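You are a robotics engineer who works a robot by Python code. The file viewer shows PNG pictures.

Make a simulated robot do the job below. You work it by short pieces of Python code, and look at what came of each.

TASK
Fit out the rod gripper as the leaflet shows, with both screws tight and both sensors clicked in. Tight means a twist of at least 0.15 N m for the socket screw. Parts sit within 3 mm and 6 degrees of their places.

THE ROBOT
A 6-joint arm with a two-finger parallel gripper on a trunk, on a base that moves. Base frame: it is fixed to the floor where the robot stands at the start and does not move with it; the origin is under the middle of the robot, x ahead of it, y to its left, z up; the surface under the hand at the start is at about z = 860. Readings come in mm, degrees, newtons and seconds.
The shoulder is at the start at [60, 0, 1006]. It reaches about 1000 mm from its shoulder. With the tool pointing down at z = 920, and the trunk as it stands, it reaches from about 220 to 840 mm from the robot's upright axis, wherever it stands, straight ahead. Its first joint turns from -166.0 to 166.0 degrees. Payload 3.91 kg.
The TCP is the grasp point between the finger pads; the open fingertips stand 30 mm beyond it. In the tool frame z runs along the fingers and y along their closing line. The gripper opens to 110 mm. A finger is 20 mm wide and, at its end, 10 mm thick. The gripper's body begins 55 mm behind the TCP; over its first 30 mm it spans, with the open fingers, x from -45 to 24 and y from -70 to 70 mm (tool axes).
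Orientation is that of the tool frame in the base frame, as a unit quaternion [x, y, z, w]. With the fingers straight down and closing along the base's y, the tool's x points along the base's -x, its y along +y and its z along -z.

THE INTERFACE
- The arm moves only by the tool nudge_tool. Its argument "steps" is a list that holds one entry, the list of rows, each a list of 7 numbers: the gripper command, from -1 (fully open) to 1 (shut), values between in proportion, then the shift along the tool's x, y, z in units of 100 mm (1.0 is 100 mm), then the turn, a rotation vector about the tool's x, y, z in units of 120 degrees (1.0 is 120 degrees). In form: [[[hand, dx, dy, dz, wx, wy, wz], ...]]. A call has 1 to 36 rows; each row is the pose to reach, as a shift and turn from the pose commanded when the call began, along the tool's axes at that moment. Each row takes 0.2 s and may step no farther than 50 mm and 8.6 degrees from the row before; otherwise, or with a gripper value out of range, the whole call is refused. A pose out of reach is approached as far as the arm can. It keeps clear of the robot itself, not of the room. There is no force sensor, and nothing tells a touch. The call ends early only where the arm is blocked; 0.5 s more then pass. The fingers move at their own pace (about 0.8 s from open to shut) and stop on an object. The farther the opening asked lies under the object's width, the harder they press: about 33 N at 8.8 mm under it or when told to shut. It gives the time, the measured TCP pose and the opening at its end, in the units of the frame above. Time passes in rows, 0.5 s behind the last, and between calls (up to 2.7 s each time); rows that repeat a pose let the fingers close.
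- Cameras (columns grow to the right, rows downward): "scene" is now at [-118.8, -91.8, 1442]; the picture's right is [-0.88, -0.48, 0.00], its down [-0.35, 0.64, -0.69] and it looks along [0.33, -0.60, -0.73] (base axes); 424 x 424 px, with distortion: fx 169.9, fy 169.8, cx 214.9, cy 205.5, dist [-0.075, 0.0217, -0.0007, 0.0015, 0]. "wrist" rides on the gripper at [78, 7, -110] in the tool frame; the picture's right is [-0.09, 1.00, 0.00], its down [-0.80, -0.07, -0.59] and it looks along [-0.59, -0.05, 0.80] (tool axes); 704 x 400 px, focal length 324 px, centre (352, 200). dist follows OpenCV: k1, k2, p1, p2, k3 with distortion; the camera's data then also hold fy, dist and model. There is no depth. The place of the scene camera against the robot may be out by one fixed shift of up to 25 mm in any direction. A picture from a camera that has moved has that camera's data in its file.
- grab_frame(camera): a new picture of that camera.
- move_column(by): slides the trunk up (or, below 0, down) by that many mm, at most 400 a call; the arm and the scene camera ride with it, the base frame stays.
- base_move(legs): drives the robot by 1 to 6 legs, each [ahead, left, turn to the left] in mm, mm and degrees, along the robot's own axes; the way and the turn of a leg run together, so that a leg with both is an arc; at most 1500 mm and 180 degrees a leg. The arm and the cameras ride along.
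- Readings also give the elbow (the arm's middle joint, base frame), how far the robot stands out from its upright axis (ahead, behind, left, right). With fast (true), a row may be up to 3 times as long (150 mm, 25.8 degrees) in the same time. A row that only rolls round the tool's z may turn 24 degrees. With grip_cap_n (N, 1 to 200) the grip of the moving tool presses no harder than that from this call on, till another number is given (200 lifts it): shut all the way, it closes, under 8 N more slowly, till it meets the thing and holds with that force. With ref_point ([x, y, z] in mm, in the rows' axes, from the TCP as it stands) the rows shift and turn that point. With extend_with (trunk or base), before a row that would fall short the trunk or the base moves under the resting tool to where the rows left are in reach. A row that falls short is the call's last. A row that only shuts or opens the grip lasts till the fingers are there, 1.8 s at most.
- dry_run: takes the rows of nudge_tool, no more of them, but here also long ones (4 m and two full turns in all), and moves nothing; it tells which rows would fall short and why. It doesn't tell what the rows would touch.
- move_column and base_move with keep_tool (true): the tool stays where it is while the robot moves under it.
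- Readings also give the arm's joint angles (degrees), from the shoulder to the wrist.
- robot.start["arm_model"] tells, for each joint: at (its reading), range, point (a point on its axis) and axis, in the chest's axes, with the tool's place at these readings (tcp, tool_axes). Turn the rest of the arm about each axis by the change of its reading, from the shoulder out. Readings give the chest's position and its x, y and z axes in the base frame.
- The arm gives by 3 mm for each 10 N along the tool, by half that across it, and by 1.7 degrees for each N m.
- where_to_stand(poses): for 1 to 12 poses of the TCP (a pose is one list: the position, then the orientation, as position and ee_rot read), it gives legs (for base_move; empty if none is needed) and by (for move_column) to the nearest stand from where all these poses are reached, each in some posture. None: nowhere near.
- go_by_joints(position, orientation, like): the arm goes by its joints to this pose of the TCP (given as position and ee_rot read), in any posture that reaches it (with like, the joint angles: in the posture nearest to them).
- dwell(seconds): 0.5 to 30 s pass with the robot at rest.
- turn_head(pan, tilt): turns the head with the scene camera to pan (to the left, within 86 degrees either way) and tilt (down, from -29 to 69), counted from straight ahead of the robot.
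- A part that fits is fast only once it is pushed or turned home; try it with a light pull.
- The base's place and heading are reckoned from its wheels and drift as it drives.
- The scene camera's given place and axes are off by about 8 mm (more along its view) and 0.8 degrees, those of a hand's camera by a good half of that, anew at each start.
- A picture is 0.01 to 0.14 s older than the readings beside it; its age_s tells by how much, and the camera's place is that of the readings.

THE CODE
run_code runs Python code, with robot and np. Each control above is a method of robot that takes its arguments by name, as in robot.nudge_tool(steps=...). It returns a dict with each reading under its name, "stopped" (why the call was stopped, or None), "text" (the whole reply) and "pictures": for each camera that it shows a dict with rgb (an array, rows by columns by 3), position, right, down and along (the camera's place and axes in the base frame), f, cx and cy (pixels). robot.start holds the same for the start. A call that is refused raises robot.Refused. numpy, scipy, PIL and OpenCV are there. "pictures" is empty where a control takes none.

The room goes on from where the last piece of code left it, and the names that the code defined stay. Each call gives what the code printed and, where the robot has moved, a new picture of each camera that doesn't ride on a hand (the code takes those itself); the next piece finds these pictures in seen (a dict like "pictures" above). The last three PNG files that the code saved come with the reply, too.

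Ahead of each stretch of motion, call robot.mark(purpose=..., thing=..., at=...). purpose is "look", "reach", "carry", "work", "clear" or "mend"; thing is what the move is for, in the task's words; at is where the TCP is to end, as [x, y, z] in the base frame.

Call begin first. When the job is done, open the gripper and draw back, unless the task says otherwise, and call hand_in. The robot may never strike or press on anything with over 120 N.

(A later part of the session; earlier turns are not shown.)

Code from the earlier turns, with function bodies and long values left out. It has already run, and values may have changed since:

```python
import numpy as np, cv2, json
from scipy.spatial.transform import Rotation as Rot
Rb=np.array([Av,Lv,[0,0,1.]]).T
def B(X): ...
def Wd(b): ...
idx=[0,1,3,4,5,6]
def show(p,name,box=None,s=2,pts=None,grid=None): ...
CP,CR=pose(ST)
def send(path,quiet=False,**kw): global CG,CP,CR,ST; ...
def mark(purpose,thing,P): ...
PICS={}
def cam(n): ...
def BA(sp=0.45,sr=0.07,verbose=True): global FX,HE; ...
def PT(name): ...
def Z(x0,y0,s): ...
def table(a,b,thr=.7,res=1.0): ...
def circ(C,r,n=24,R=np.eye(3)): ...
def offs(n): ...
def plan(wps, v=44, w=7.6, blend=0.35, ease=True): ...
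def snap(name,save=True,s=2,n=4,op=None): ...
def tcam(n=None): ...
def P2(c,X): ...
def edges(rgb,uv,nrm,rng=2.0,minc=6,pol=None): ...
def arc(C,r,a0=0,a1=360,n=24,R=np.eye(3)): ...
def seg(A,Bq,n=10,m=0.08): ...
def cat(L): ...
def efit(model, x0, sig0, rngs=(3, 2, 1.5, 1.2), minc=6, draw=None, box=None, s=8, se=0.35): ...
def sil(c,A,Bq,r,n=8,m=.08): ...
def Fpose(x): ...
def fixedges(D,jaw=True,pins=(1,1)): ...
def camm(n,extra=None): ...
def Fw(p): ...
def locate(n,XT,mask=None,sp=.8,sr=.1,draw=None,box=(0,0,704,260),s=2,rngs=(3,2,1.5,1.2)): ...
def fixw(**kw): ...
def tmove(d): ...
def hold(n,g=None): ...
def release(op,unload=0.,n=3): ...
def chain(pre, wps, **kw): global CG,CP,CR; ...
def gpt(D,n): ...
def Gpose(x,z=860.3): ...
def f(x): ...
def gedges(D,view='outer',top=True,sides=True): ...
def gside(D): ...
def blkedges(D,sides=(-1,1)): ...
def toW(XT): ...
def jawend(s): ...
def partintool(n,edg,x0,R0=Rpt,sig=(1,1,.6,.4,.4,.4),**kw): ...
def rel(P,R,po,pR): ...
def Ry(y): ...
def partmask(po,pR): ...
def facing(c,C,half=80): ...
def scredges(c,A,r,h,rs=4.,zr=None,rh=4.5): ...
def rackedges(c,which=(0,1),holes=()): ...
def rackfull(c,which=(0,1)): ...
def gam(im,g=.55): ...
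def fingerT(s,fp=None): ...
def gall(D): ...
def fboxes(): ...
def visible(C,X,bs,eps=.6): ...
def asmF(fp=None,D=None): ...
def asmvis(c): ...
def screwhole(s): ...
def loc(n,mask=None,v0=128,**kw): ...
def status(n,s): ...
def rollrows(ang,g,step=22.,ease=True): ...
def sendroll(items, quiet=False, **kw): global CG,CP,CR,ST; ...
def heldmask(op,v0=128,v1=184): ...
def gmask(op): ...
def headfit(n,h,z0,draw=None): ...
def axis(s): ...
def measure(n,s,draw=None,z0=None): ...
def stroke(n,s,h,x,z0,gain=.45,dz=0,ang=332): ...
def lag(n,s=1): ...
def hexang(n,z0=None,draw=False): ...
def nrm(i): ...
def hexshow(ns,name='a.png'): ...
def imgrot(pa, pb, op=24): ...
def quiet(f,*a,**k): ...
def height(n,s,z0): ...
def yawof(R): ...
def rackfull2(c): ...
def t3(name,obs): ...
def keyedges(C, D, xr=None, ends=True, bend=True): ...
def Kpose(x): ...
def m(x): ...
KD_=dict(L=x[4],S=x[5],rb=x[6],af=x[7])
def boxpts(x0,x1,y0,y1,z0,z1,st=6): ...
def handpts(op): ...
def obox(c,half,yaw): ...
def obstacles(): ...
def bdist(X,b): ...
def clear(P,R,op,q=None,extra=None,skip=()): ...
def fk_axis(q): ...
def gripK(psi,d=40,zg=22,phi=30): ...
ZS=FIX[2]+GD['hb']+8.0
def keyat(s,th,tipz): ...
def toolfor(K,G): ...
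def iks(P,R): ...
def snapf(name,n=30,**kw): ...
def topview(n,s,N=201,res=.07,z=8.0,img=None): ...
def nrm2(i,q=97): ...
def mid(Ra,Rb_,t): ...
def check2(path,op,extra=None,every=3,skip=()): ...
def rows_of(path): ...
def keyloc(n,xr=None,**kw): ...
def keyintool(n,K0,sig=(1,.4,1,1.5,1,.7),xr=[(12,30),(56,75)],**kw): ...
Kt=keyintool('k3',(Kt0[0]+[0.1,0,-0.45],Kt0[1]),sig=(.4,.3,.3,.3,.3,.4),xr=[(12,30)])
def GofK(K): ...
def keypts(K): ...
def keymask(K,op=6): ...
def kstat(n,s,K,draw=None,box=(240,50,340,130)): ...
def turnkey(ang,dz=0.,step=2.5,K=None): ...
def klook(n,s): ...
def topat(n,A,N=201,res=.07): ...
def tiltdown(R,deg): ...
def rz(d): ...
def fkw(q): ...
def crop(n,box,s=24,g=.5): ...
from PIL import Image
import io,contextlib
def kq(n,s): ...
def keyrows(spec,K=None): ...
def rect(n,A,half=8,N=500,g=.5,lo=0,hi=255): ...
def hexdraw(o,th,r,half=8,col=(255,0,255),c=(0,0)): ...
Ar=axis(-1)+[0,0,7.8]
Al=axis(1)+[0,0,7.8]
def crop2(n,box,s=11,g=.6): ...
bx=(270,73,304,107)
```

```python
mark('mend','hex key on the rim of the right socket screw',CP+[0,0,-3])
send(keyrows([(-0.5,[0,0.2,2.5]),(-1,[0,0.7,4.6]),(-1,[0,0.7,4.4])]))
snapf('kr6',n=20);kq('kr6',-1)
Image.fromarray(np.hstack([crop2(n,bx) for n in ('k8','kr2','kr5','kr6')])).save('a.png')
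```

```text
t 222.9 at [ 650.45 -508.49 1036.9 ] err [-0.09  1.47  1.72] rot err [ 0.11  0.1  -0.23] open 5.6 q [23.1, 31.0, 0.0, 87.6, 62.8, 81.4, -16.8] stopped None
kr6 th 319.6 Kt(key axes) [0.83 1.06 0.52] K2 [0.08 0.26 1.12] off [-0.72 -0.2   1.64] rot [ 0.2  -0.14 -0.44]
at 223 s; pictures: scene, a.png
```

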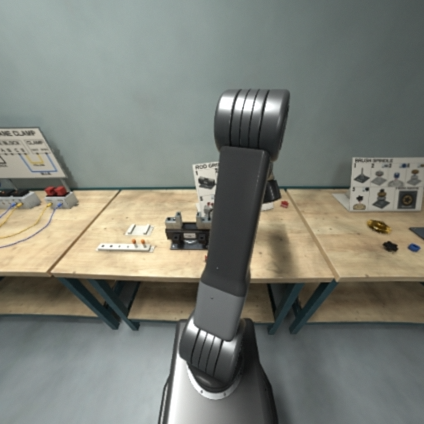

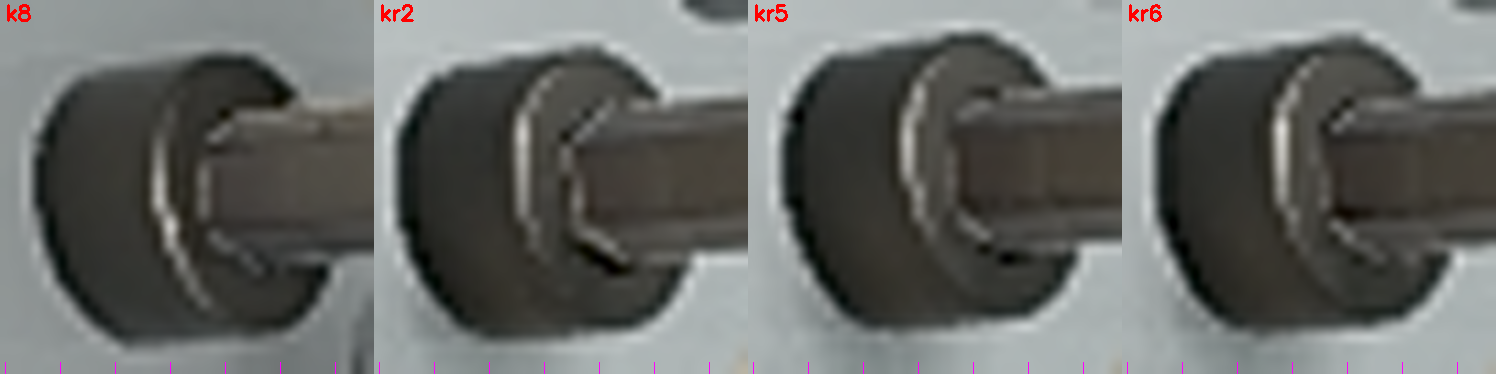

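```python
from scipy.ndimage import map_coordinates
def gray(n): return PICS[n].get('f32',PICS[n]['rgb'].astype(np.float32)).mean(2)
def edge(n,p0,p1):
    t=np.linspace(0,1,200);p0=np.array(p0,float);p1=np.array(p1,float);X=p0+(p1-p0)*t[:,None]
    v=map_coordinates(gray(n),[X[:,1],X[:,0]],order=3);g=np.abs(np.gradient(v));k=g.argmax();w=g*(np.abs(t-t[k])*np.linalg.norm(p1-p0)<1.2)
    return (X*w[:,None]).sum(0)/w.sum()
for n in ('k17','kr0','kr1','kr2','kr3','kr4','kr5','kr6'):
    a=np.mean([edge(n,(346,v),(357,v))[0] for v in range(108,128,2)])
    b=np.mean([edge(n,(334,v),(344,v))[0] for v in range(108,128,2)])
    c=np.mean([edge(n,(u,90),(u,99))[1] for u in range(316,326)])
    d=np.mean([edge(n,(u,75),(u,83))[1] for u in range(324,330)])
    hb=np.mean([edge(n,(262,v),(276,v))[0] for v in range(86,92)])
    print(n,'long arm u',round(a,2),round(b,2),'short arm v',round(c,2),round(d,2),'head base u',round(hb,2),'diff',round((a+b)/2-hb,2))
Image.fromarray(np.vstack([crop2(n,(268,70,362,132),11) for n in ('kr2','kr6')])).save('a.png')
```

```text
k17 long arm u 351.48 339.71 short arm v 93.53 78.78 head base u 270.97 diff 74.62
kr0 long arm u 351.76 339.87 short arm v 93.62 78.54 head base u 269.55 diff 76.26
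kr1 long arm u 352.32 339.86 short arm v 93.61 78.49 head base u 268.56 diff 77.54
kr2 long arm u 351.76 339.87 short arm v 93.62 78.45 head base u 271.5 diff 74.32
kr3 long arm u 352.35 340.28 short arm v 93.37 77.5 head base u 272.8 diff 73.52
kr4 long arm u 352.21 340.16 short arm v 93.42 77.57 head base u 272.31 diff 73.87
kr5 long arm u 352.5 340.5 short arm v 93.23 78.05 head base u 272.52 diff 73.98
kr6 long arm u 352.71 340.03 short arm v 93.44 77.46 head base u 272.52 diff 73.85
at 223 s; pictures: a.png
```

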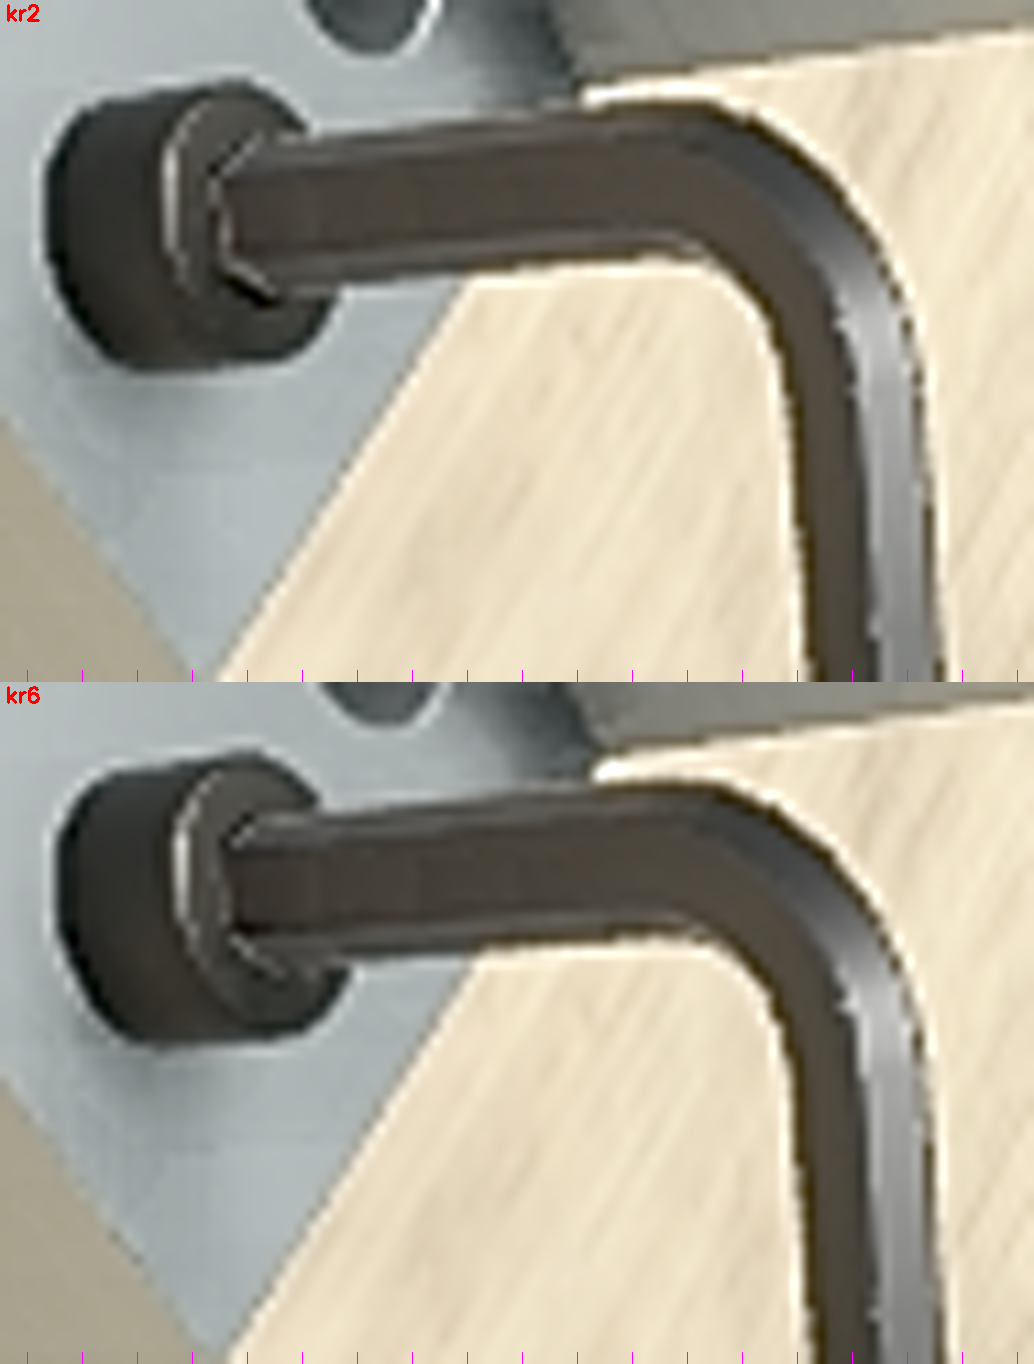

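```python
kx=np.array([np.cos(np.radians(320)),np.sin(np.radians(320)),0]);kz=np.array([-kx[1],kx[0],0])
spec=[(0,kz*0.6+[0,0,-0.8])]
for i,a in enumerate(np.arange(0,360,60)):
    spec.append((0,1.1*(kz*np.cos(np.radians(a))+kx*np.sin(np.radians(a)))+[0,0,-1.4-0.2*i]))
spec+=[(0,kz*0.5+[0,0,-2.6]),(0,kz*0.2+[0,0,-2.8])]
send(keyrows(spec))
snapf('kr7',n=20);kq('kr7',-1)
Image.fromarray(np.hstack([crop2(n,bx) for n in ('k9','kr5','kr6','kr7')])).save('a.png')
```

```text
t 224.8 at [ 650.48 -508.85 1036.4 ] err [-0.19  0.96  4.02] rot err [ 0.61  0.17 -0.24] open 5.6 q [23.3, 31.3, 0.0, 87.6, 63.1, 81.7, -16.9] stopped None
kr7 th 319.6 Kt(key axes) [0.79 1.25 0.63] K2 [0.02 0.36 1.38] off [-0.7  -0.57  3.82] rot [ 0.66 -0.01 -0.42]
at 225 s; pictures: scene, a.png
```

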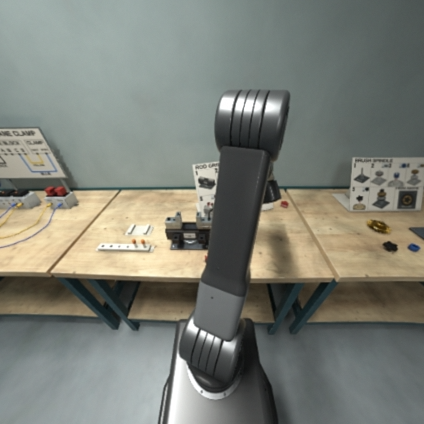

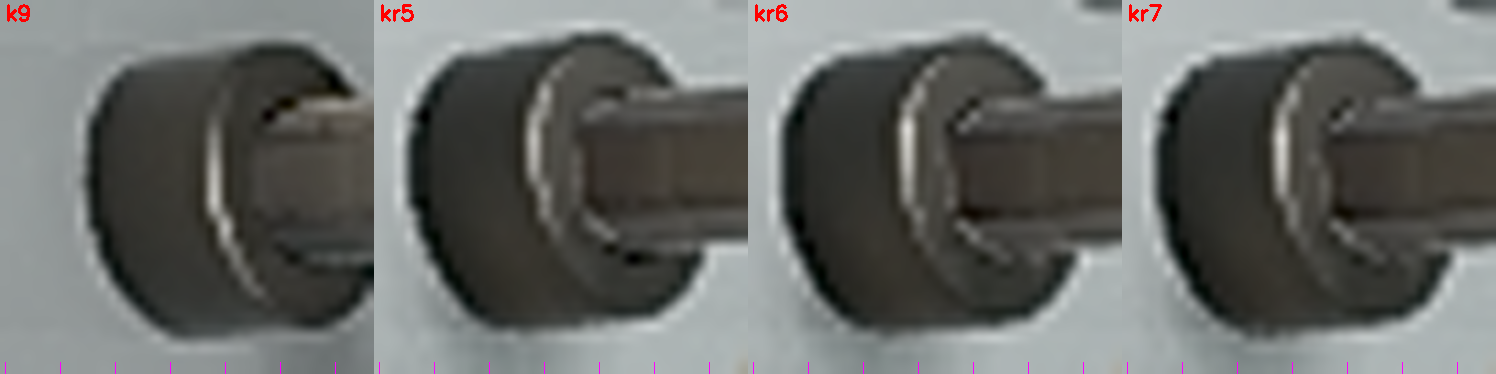

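```python
send(keyrows([(0,[0,0,2.2]),(0,kz*0.5+[0,0,3.9]),(0,kz*0.9+[0,0,3.9]),(0,kz*0.9+[0,0,3.2])]))
snapf('kr8',n=20);kq('kr8',-1)
Image.fromarray(np.hstack([crop2(n,bx) for n in ('k8','kr2','kr7','kr8')])).save('a.png')
```

```text
t 226.0 at [ 649.63 -507.11 1037.3 ] err [-1.62  2.02  1.72] rot err [ 0.07  0.03 -0.09] open 5.6 q [23.0, 31.0, 0.0, 87.5, 62.8, 81.4, -16.6] stopped None
kr8 th 319.7 Kt(key axes) [0.76 0.44 1.74] K2 [ 0.16 -0.08  2.32] off [-0.55  0.02  1.88] rot [ 0.16 -0.1  -0.3 ]
at 226 s; pictures: scene, a.png
```

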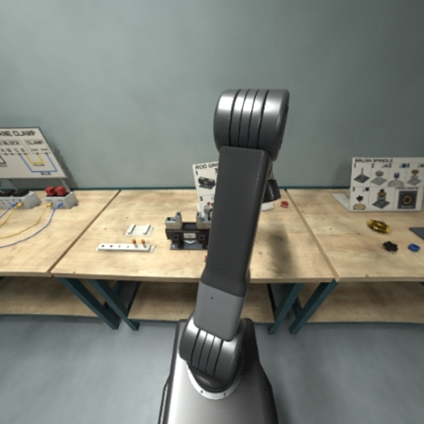

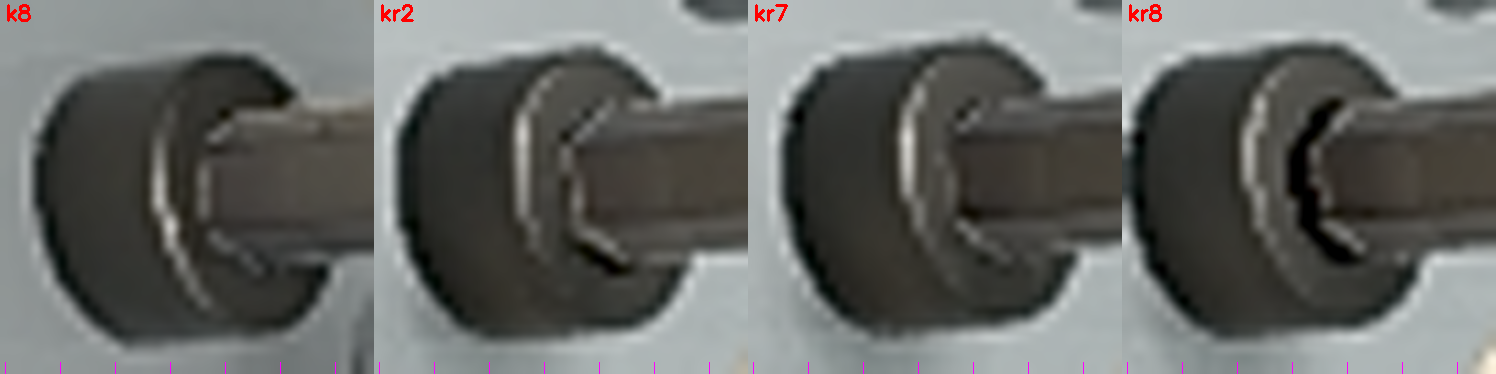

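```python
mark('work','right socket screw: set the hex key in',CP+[0,0,-6])
send(keyrows([(0,[0,0,-0.8]),(0,[0,0,-1.8]),(0,[0,0,-3.0])]))
snapf('kr9',n=12);kq('kr9',-1)
o,ro=offs('kr9');last='kr9'
if o[2]<2.9:
    send(keyrows([(0,[0,0,-1.2]),(0,[0,0,-2.4])]));snapf('kr10',n=12);kq('kr10',-1);last='kr10'
Image.fromarray(np.hstack([crop2(n,bx) for n in ('k9','kr8','kr9',last)])).save('a.png')
```

```text
t 226.8 at [ 651.22 -508.66 1036.9 ] err [-0.04  0.46  4.32] rot err [ 0.64  0.01 -0.22] open 5.6 q [23.2, 31.3, 0.0, 87.5, 63.2, 81.7, -16.8] stopped None
kr9 th 319.6 Kt(key axes) [0.71 0.67 1.67] K2 [-0.05 -0.17  2.57] off [-0.74 -0.54  4.13] rot [ 0.8  -0.09 -0.45]
at 227 s; pictures: scene, a.png
```

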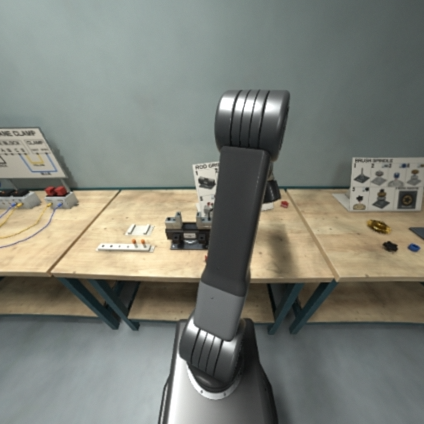

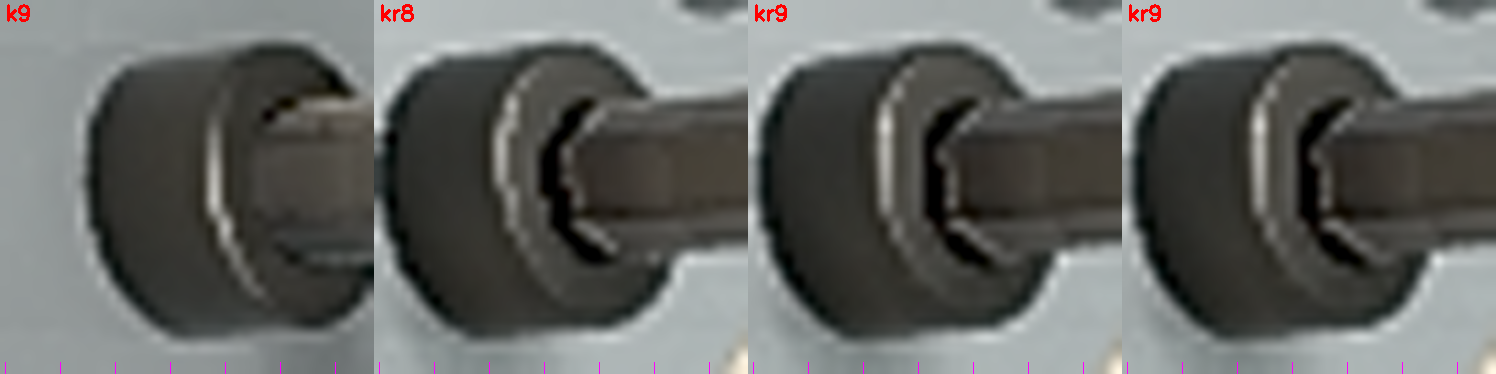

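```python
snapf('kr9',n=40)
with contextlib.redirect_stdout(io.StringIO()): loc('kr9',mask=keymask(Kt))
def hexline(o,th,r,c,half=6,col=(255,0,255)):
    N=o.shape[0];pts=[]
    for k in range(6):
        a=np.radians(th+60*k);pts.append([N/2-(c[1]+r*np.sin(a))*N/2/half,N/2-(c[0]+r*np.cos(a))*N/2/half])
    cv2.polylines(o,[np.int32(pts)],True,col,1,cv2.LINE_AA);return o
A=axis(-1)+[0,0,7.7]
o1=[rect(n,A,half=6,N=500,hi=150,g=.8) for n in ('kr9','kr8','kr0')]
o2=[hexline(o.copy(),20,3.65,(0,-.1)) for o in o1]
Image.fromarray(np.vstack([np.hstack(o1),np.hstack(o2)])).save('a.png')
```

```text
at 227 s; pictures: a.png
```

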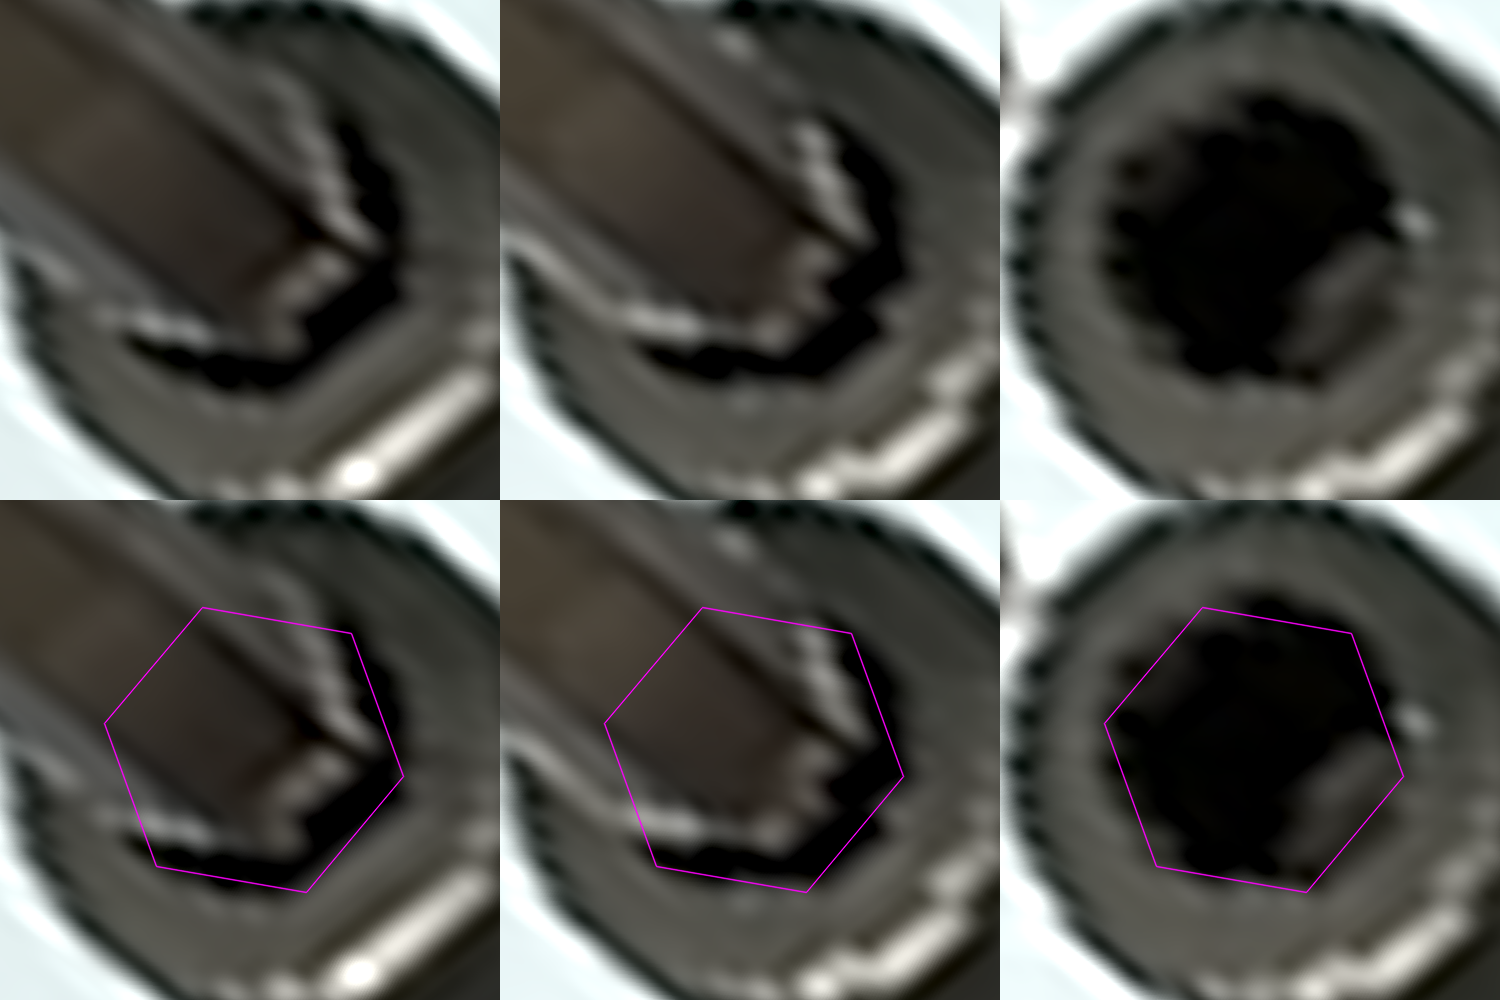

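```python
from scipy.optimize import least_squares
from scipy.ndimage import gaussian_filter
def hexfit(n,s,rmax=4.9,z=7.75,verbose=True):
    A=axis(s)+[0,0,z];c=cam(n);uv0=P2(c,np.array([A]))[0]
    t=np.array([[0,0],[4,0],[0,4],[-4,0],[0,-4],[3,3],[-3,3],[3,-3],[-3,-3]],float)
    uv=P2(c,A+np.c_[t,np.zeros(len(t))]@Rb.T);H,_=cv2.findHomography(uv.astype(np.float64),t)
    u0,v0=np.round(uv0).astype(int);W=14;S=6
    g=(np.arange((2*W+1)*S)+.5)/S-.5-W;uu,vv=np.meshgrid(u0+g,v0+g)
    X=cv2.perspectiveTransform(np.stack([uu,vv],-1).reshape(-1,1,2),H).reshape(*uu.shape,2)
    Xp=X.reshape(2*W+1,S,2*W+1,S,2).mean((1,3));im=gray(n)[v0-W:v0+W+1,u0-W:u0+W+1]
    m=np.linalg.norm(Xp,axis=2)<rmax
    def res(x,th):
        ca,cl,af=x;nn=np.radians(th+30+60*np.arange(6))
        d=np.max([(X[...,0]-ca)*np.cos(a)+(X[...,1]-cl)*np.sin(a) for a in nn],0)-af/2
        M=gaussian_filter(np.clip(.5-d/.15,0,1),0.35*S).reshape(2*W+1,S,2*W+1,S).mean((1,3))
        D=np.c_[(1-M)[m],((1-M)*Xp[...,0])[m],((1-M)*Xp[...,1])[m],M[m]]
        w=np.ones(m.sum())
        for it in range(3):
            k=np.linalg.lstsq(D*w[:,None],im[m]*w,rcond=None)[0];r=im[m]-D@k;w=1/np.sqrt(1+(r/(0.12*k[0]))**2)
        return r*np.sqrt(w)/k[0]
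    out=[]
    for th in range(0,60,4):
        f=least_squares(res,[0,0,6.4],args=(th,),diff_step=None,x_scale=.1);out.append((th,f.cost,f.x))
    cs=np.array([o[1] for o in out]);ths=np.array([o[0] for o in out])
    ph=(-np.sum(cs*np.exp(1j*np.radians(ths*6))));b=out[cs.argmin()]
    print(n,'best',b[0],b[2].round(2),'harm',(np.degrees(np.angle(ph))/6%60).round(1),'cost',cs.min().round(2),cs.max().round(2))
for n,s in (('s2k',-1),('s2je',-1),('kr0',-1),('s1j5',1),('s1j4',1),('k4',1),('k17',1)):
    try: hexfit(n,s)
    except Exception as ex: print(n,ex)
```

```text
s2k best 28 [ 0.04 -0.18  7.22] harm 19.6 cost 1.44 1.53
s2je best 8 [ 0.1  -0.14  7.45] harm 8.4 cost 1.88 2.01
kr0 best 52 [ 0.2  -0.19  6.79] harm 57.3 cost 1.18 1.25
s1j5 best 8 [-0.35  1.1   8.35] harm 5.3 cost 1.63 1.84
s1j4 best 24 [0.83 0.28 7.74] harm 26.4 cost 2.79 3.28
k4 best 20 [-0.2   0.44  6.3 ] harm 19.2 cost 2.2 2.46
k17 best 40 [-0.01 -0.18  6.54] harm 38.4 cost 1.84 1.95
at 227 s; pictures: none, as the robot has not moved
```

```python
def cropn(n,u,v,s=21,hi=110,W=11):
    im=gray(n)[v-W:v+W+1,u-W:u+W+1];o=(np.clip(im/hi,0,1)**.8*255).astype(np.uint8)
    o=cv2.cvtColor(cv2.resize(o,None,fx=s,fy=s,interpolation=cv2.INTER_NEAREST),cv2.COLOR_GRAY2RGB);cv2.putText(o,n,(5,20),0,.7,(255,0,0),2);return o
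def cs(n,s,th=None,**k):
    A=axis(s)+[0,0,7.7];c=cam(n);u,v=np.round(P2(c,np.array([A]))[0]).astype(int);o=cropn(n,u,v,**k)
    if th is not None:
        for a in np.radians(th+60*np.arange(6)):
            p=P2(c,np.array([A+Wd([3.65*np.cos(a),3.65*np.sin(a),0])]))[0];cv2.circle(o,(int((p[0]-u+11.5)*21),int((p[1]-v+11.5)*21)),3,(255,0,255),-1)
    return o
Image.fromarray(np.vstack([np.hstack([cs('k4',1,22,hi=80),cs('k17',1,40,hi=80),cs('k5',1,22,hi=80)]),np.hstack([cs('kr0',-1,20),cs('kr1',-1,20),cs('kr9',-1,20)]),np.hstack([cs('s2k',-1,20,hi=60),cs('s2je',-1,20,hi=50),cs('s1j5',1,22,hi=50)])])).save('a.png')
```

```text
at 227 s; pictures: a.png
```

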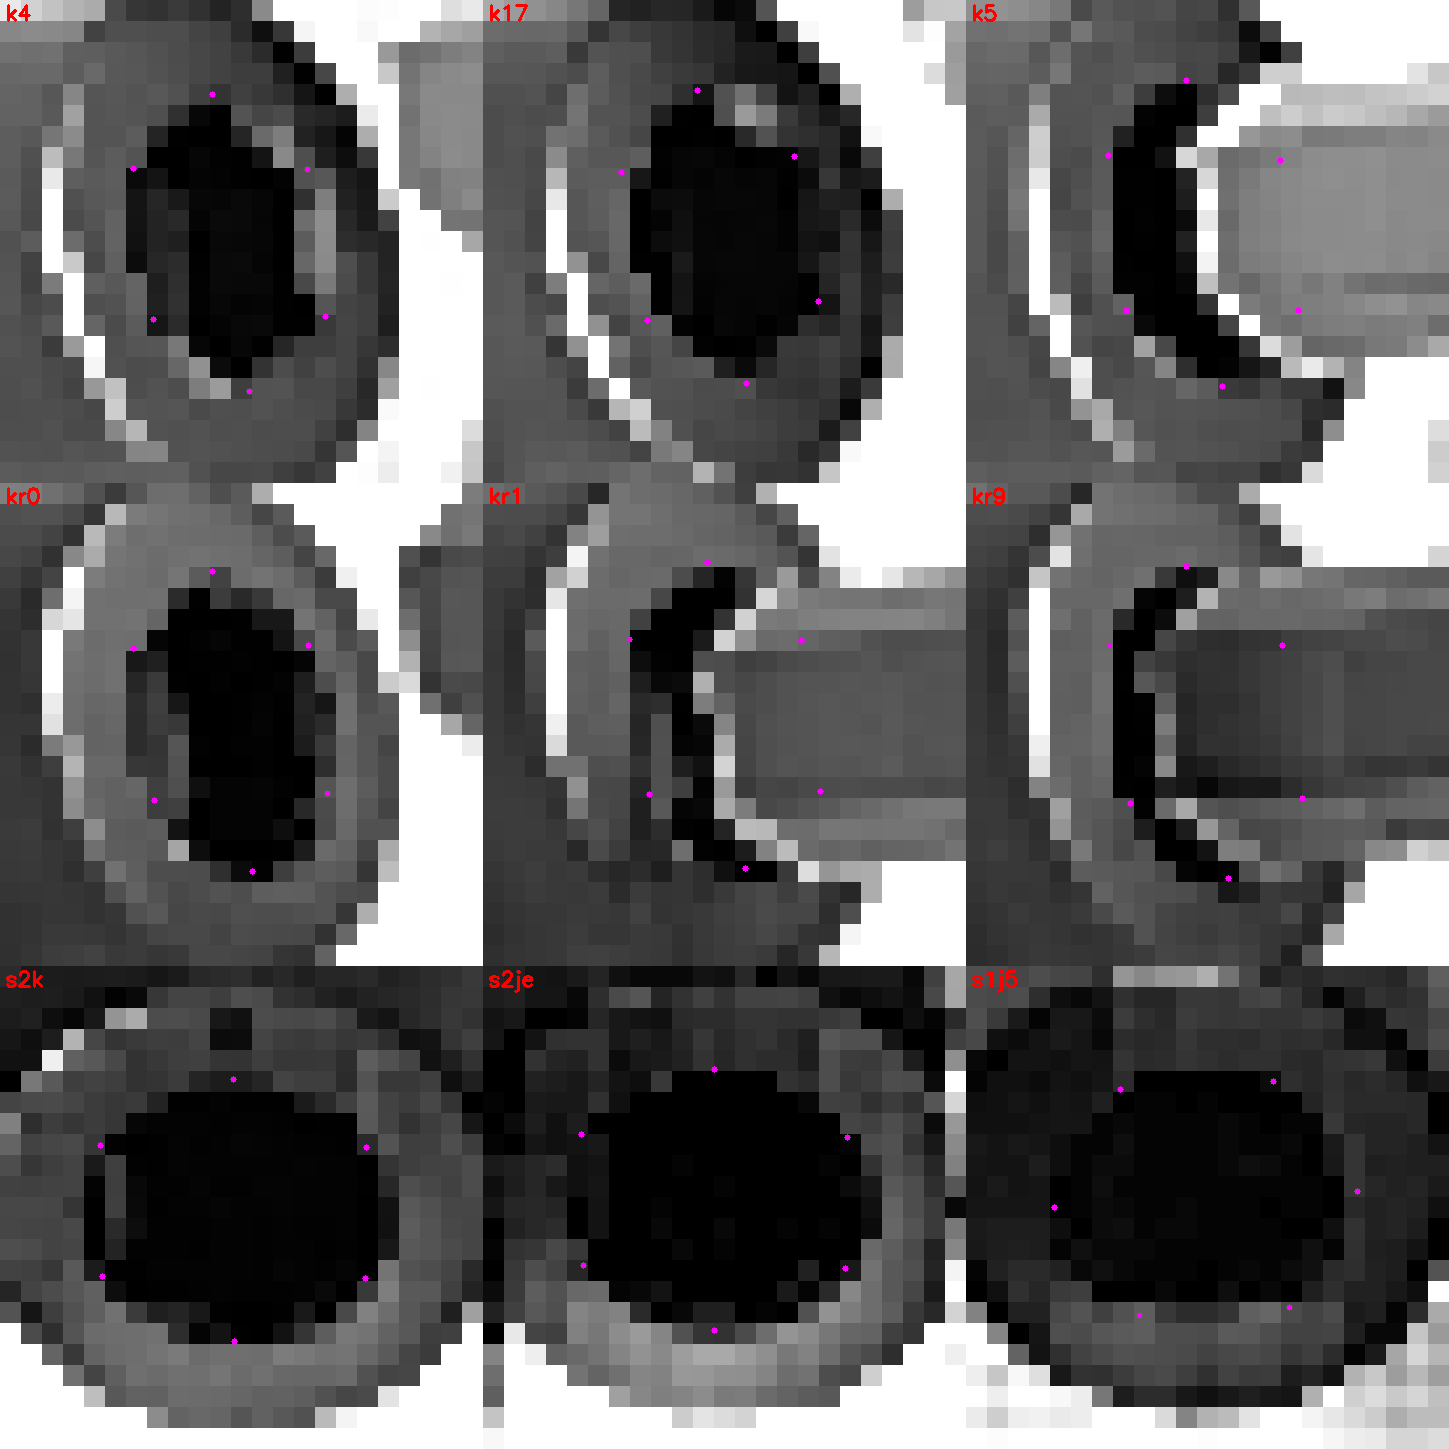

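```python
Kt0=Kt
Kt=(Kt0[0]-Kt0[1]@[0.8,0.6,0.6],Kt0[1])
d=-kz*1.0
send(keyrows([(0,[0,0,2.4]),(0,d*0.6+[0,0,3.6]),(0,d+[0,0,3.4]),(0,d+[0,0,2.0]),(0,d+[0,0,0.8]),(-2.5,d+[0,0,0.2]),(-5,d+[0,0,0]),(-7.5,d+[0,0,0]),(-10,d+[0,0,0])]))
snapf('kr10',n=12);kq('kr10',-1)
Image.fromarray(np.hstack([crop2(n,bx) for n in ('k9','kr7','kr9','kr10')])).save('a.png')
```

```text
t 229.0 at [ 658.48 -504.32 1033.9 ] err [0.22 0.44 1.32] rot err [0.21 0.19 0.03] open 5.6 q [21.1, 34.9, 0.0, 81.9, 59.2, 88.7, -18.6] stopped None
kr10 th 329.8 Kt(key axes) [0.   3.26 0.25] K2 [0.08 2.71 0.21] off [-0.33 -0.05  1.26] rot [ 0.4  -0.01 -0.23]
at 229 s; pictures: scene, a.png
```

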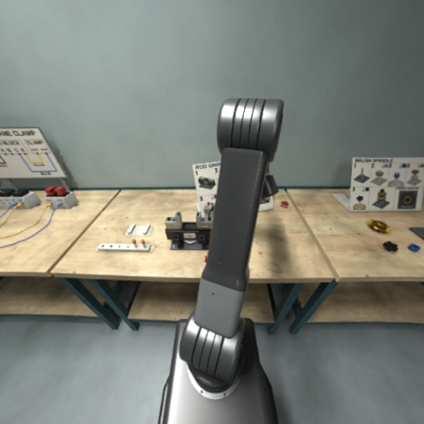

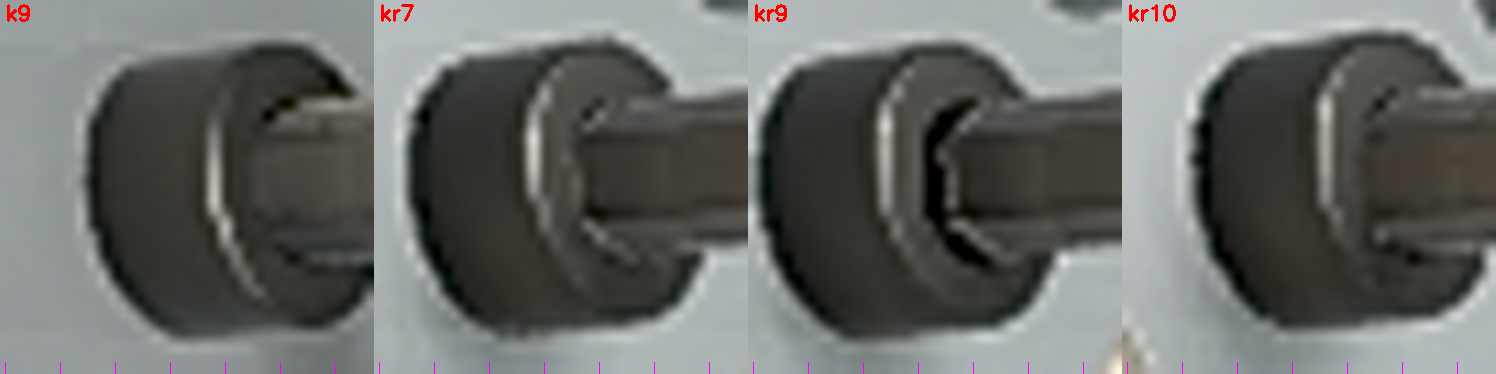

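```python
tipP=CP+CR@(Kt[0]+Kt[1]@[0,KD_['S'],0])
mark('work','right socket screw: tighten with the hex key',tipP+rz(-55)@(CP-tipP))
spec=[(0,[0,0,-1.0])]+[(a,[0,0,-1.7]) for a in np.arange(2.5,25.1,2.5)]
send(keyrows(spec))
snapf('kr11',n=12);kq('kr11',-1)
show(PICS['kr11'],'a.png',box=(200,20,420,200),s=5)
```

```text
t 231.5 at [ 637.38 -513.16 1033.4 ] err [-0.39  1.75  2.52] rot err [-0.03 -0.73  0.06] open 5.6 q [25.3, 25.8, 0.0, 96.6, 69.4, 69.9, -16.6] stopped None
kr11 th 305.0 Kt(key axes) [-0.18  4.52  1.09] K2 [0.28 4.38 0.42] off [-0.11  0.9   2.15] rot [ 0.04 -0.91  0.  ]
at 232 s; pictures: scene, a.png
```

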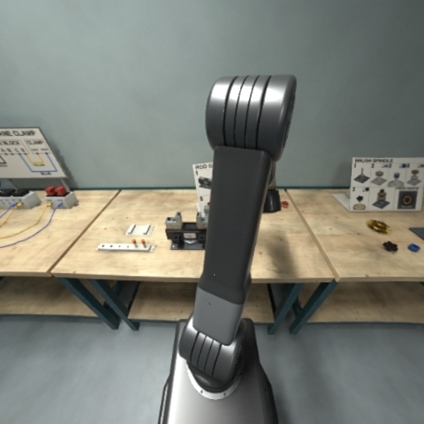

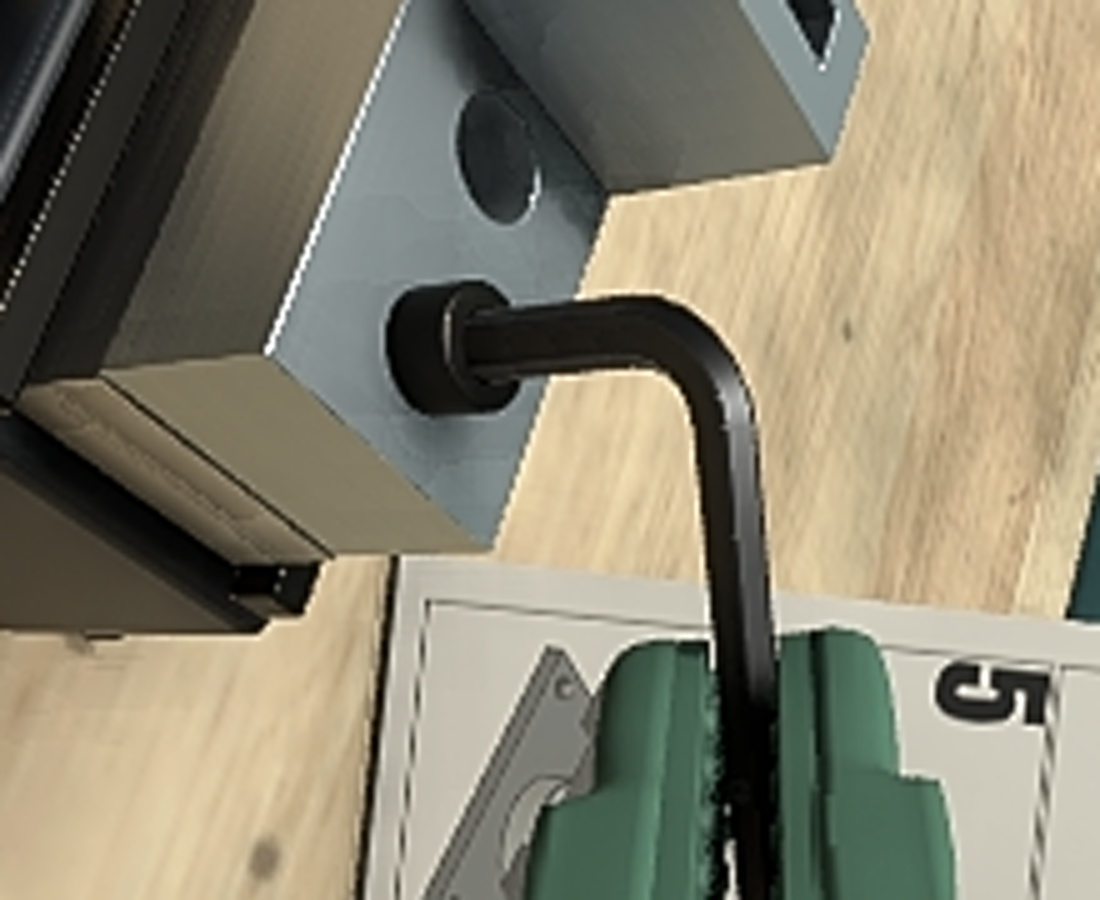

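```python
path=keyrows([(a,[0,0,0]) for a in np.arange(2.5,30.1,2.5)])
check2(path,6,None,every=4)
send(path)
snapf('kr12',n=12);kq('kr12',-1)
show(PICS['kr12'],'a.png',box=(200,20,420,200),s=5)
```

```text
0 [ 636. -515. 1031.] [ 26.  25.  98.  70.  68. -16.] 0.0 dq 2 fing (24.8, 'fix0')
4 [ 626. -516. 1031.] [ 26.  21. 103.  75.  60. -15.] 0.0 dq 2 fing (25.8, 'fix0')
8 [ 617. -516. 1031.] [ 25.  17. 109.  81.  51. -14.] 0.0 dq 2 fing (26.5, 'fix0')
11 [ 610. -514. 1031.] [ 24.  14. 113.  86.  44. -14.] 0.0 dq 2 fing (26.6, 'fix0')
t 234.3 at [ 612.32 -513.43 1032.9 ] err [1.88 0.93 2.02] rot err [-0.7  -0.49  0.5 ] open 5.7 q [24.1, 14.1, 0.0, 112.3, 85.8, 44.2, -14.7] stopped None
kr12 th 275.4 Kt(key axes) [-0.2   4.94  2.68] K2 [0.15 4.82 0.16] off [2.2  1.03 2.09] rot [-0.79 -0.76  0.39]
at 234 s; pictures: scene, a.png
```

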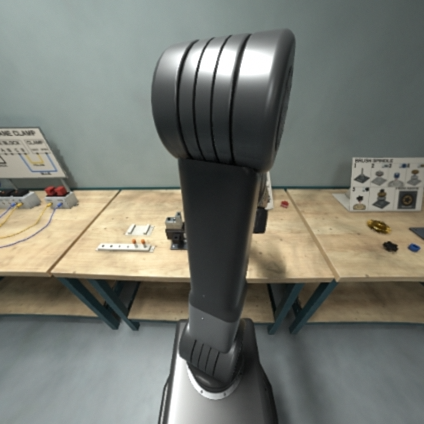

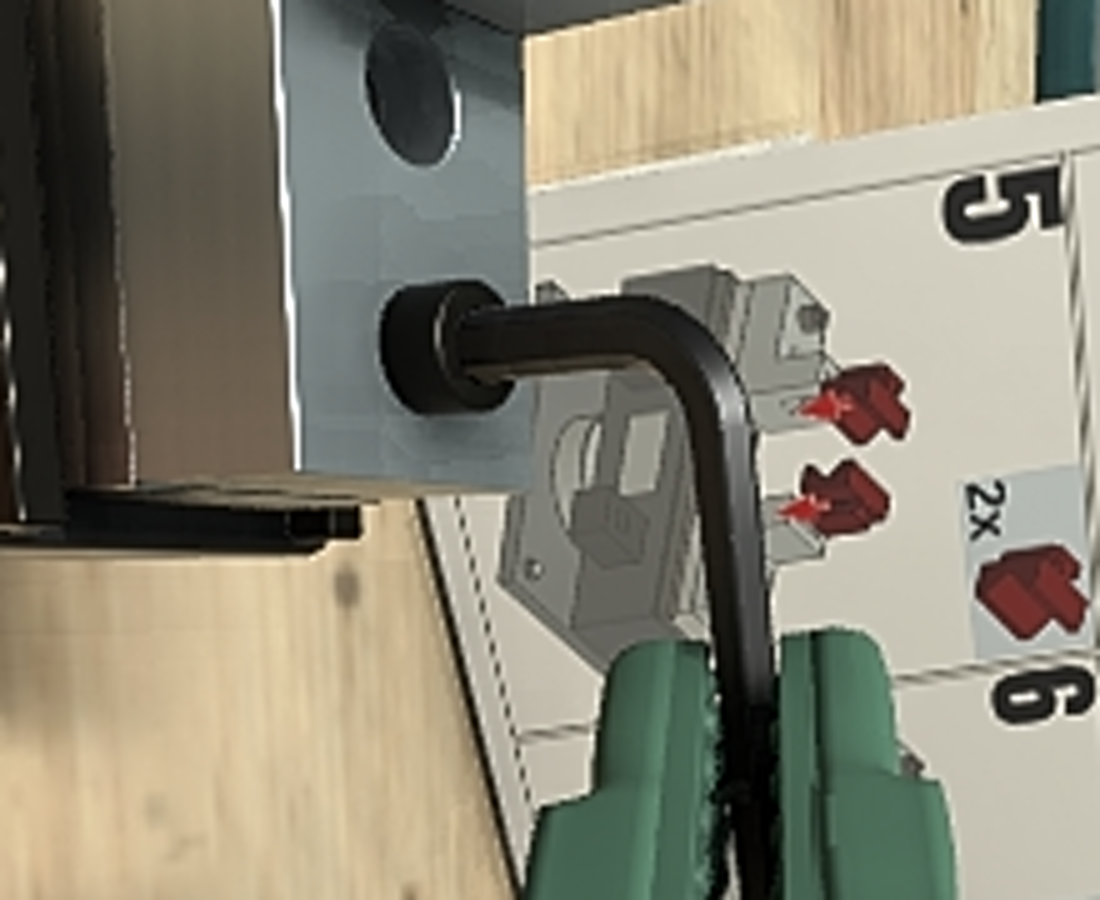

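```python
send(keyrows([(-2,[0,0,0]),(-4,[0,0,0]),(-6,[0,0,0])]))
snapf('kr13',n=12);kq('kr13',-1)
for n in ('kr10','kr11','kr12','kr13'):
    p=PICS[n];print(n,'read-cmd',B(p['P']-p['CP']),B(np.degrees(Rot.from_matrix(p['R']@p['CR'].T).as_rotvec())))
    with contextlib.redirect_stdout(io.StringIO()) as f_: K2=keyintool(n,Kt0,sig=(1,.4,.6,3,3,2),xr=[(12,30)],ends=False)
    print(f_.getvalue())
Image.fromarray(np.hstack([crop2(n,(272,70,365,170),4) for n in ('kr10','kr11','kr12','kr13')])).save('a.png')
```

```text
t 235.5 at [ 615.78 -516.44 1030.6 ] err [-0.04 -0.83 -0.28] rot err [ 0.23  0.06 -0.36] open 5.6 q [25.2, 16.4, 0.0, 109.7, 81.9, 49.7, -13.9] stopped None
kr13 th 280.6 Kt(key axes) [0.41 5.35 0.87] K2 [0.28 4.78 0.1 ] off [ 0.15 -0.18  0.91] rot [ 0.23 -0.21 -0.39]
kr10 read-cmd [0.22 0.44 1.32] [0.21 0.19 0.03]
fit [ 0.19 -0.16 -0.19  1.33 -0.4   1.15] sd [0.23 0.14 0.56 1.52 0.54 0.39] n 34 med 0.19
tip in tool [ 32.91 -27.03  53.18]

kr11 read-cmd [-0.39  1.75  2.52] [-0.03 -0.73  0.06]
fit [ 0.34  0.08 -0.19  1.31 -1.23  0.14] sd [0.23 0.14 0.56 1.48 0.55 0.43] n 33 med 0.16
tip in tool [ 32.57 -27.71  52.85]

kr12 read-cmd [1.88 0.93 2.02] [-0.7  -0.49  0.5 ]
fit [ 0.27 -0.12 -0.1  -0.39 -2.69  0.55] sd [0.22 0.16 0.56 1.55 0.6  0.44] n 32 med 0.18
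tip in tool [ 33.33 -28.64  51.25]

kr13 read-cmd [-0.04 -0.83 -0.28] [ 0.23  0.06 -0.36]
fit [ 0.28 -0.08  0.06  0.71 -1.41  1.22] sd [0.23 0.14 0.56 1.49 0.56 0.44] n 34 med 0.14
tip in tool [ 33.35 -27.44  52.56]
at 235 s; pictures: scene, a.png
```

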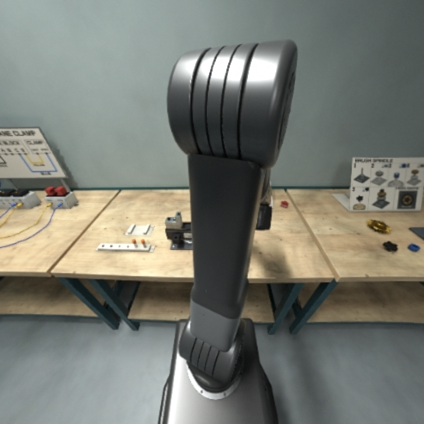

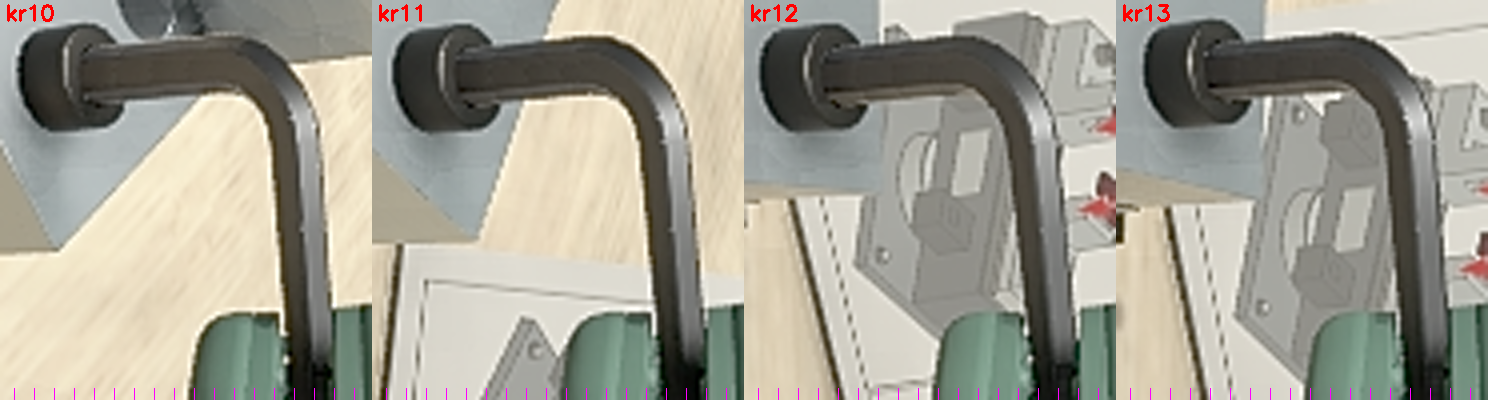

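```python
Kt=(Kt[0]-Kt[1]@[0.35,0,0.65],Kt[1]);G=GofK(Kt)
for th in (232,222,210,190,170,162,150,140,125):
    Ph,Rh=toolfor(keyat(1,th,ZS+6),G)
    print(th,B(Ph).round(0),[ (q[idx].round(0),min(v[0] for v in clear(Ph,Rh,6,q).values())) for q in iks(Ph,Rh)])
```

```text
232 [ 585. -320. 1043.] [(array([ -42.,   18.,  128., -100.,   49., -117.]), 6.8), (array([-42.,  15., 109., 100., -49.,  33.]), 6.8)]
222 [ 581. -312. 1043.] [(array([ -50.,   21.,  123.,  -84.,   59., -120.]), 12.3), (array([-45.,  18., 104., 106., -60.,  35.]), 12.3)]
210 [ 578. -301. 1043.] [(array([ -54.,   26.,  116.,  -71.,   69., -120.]), 19.3), (array([-47.,  23.,  98., 112., -72.,  37.]), 19.3)]
190 [ 578. -283. 1043.] [(array([ -56.,   33.,  102.,  -54.,   85., -119.]), 30.4), (array([-47.,  31.,  87., 121., -89.,  42.]), 30.4)]
170 [ 584. -265. 1043.] [(array([ -54.,   40.,   87.,  -42.,  100., -116.]), 35.3), (array([ -44.,   39.,   74.,  129., -104.,   47.]), 35.3)]
162 [ 588. -259. 1043.] [(array([ -52.,   43.,   82.,  -38.,  105., -114.]), 34.8), (array([ -42.,   42.,   69.,  132., -110.,   50.]), 34.8)]
150 [ 596. -251. 1043.] [(array([ -50.,   47.,   73.,  -32.,  114., -110.]), 34.2)]
140 [ 604. -246. 1043.] []
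125 [ 616. -241. 1043.] []
at 235 s; pictures: none, as the robot has not moved
```

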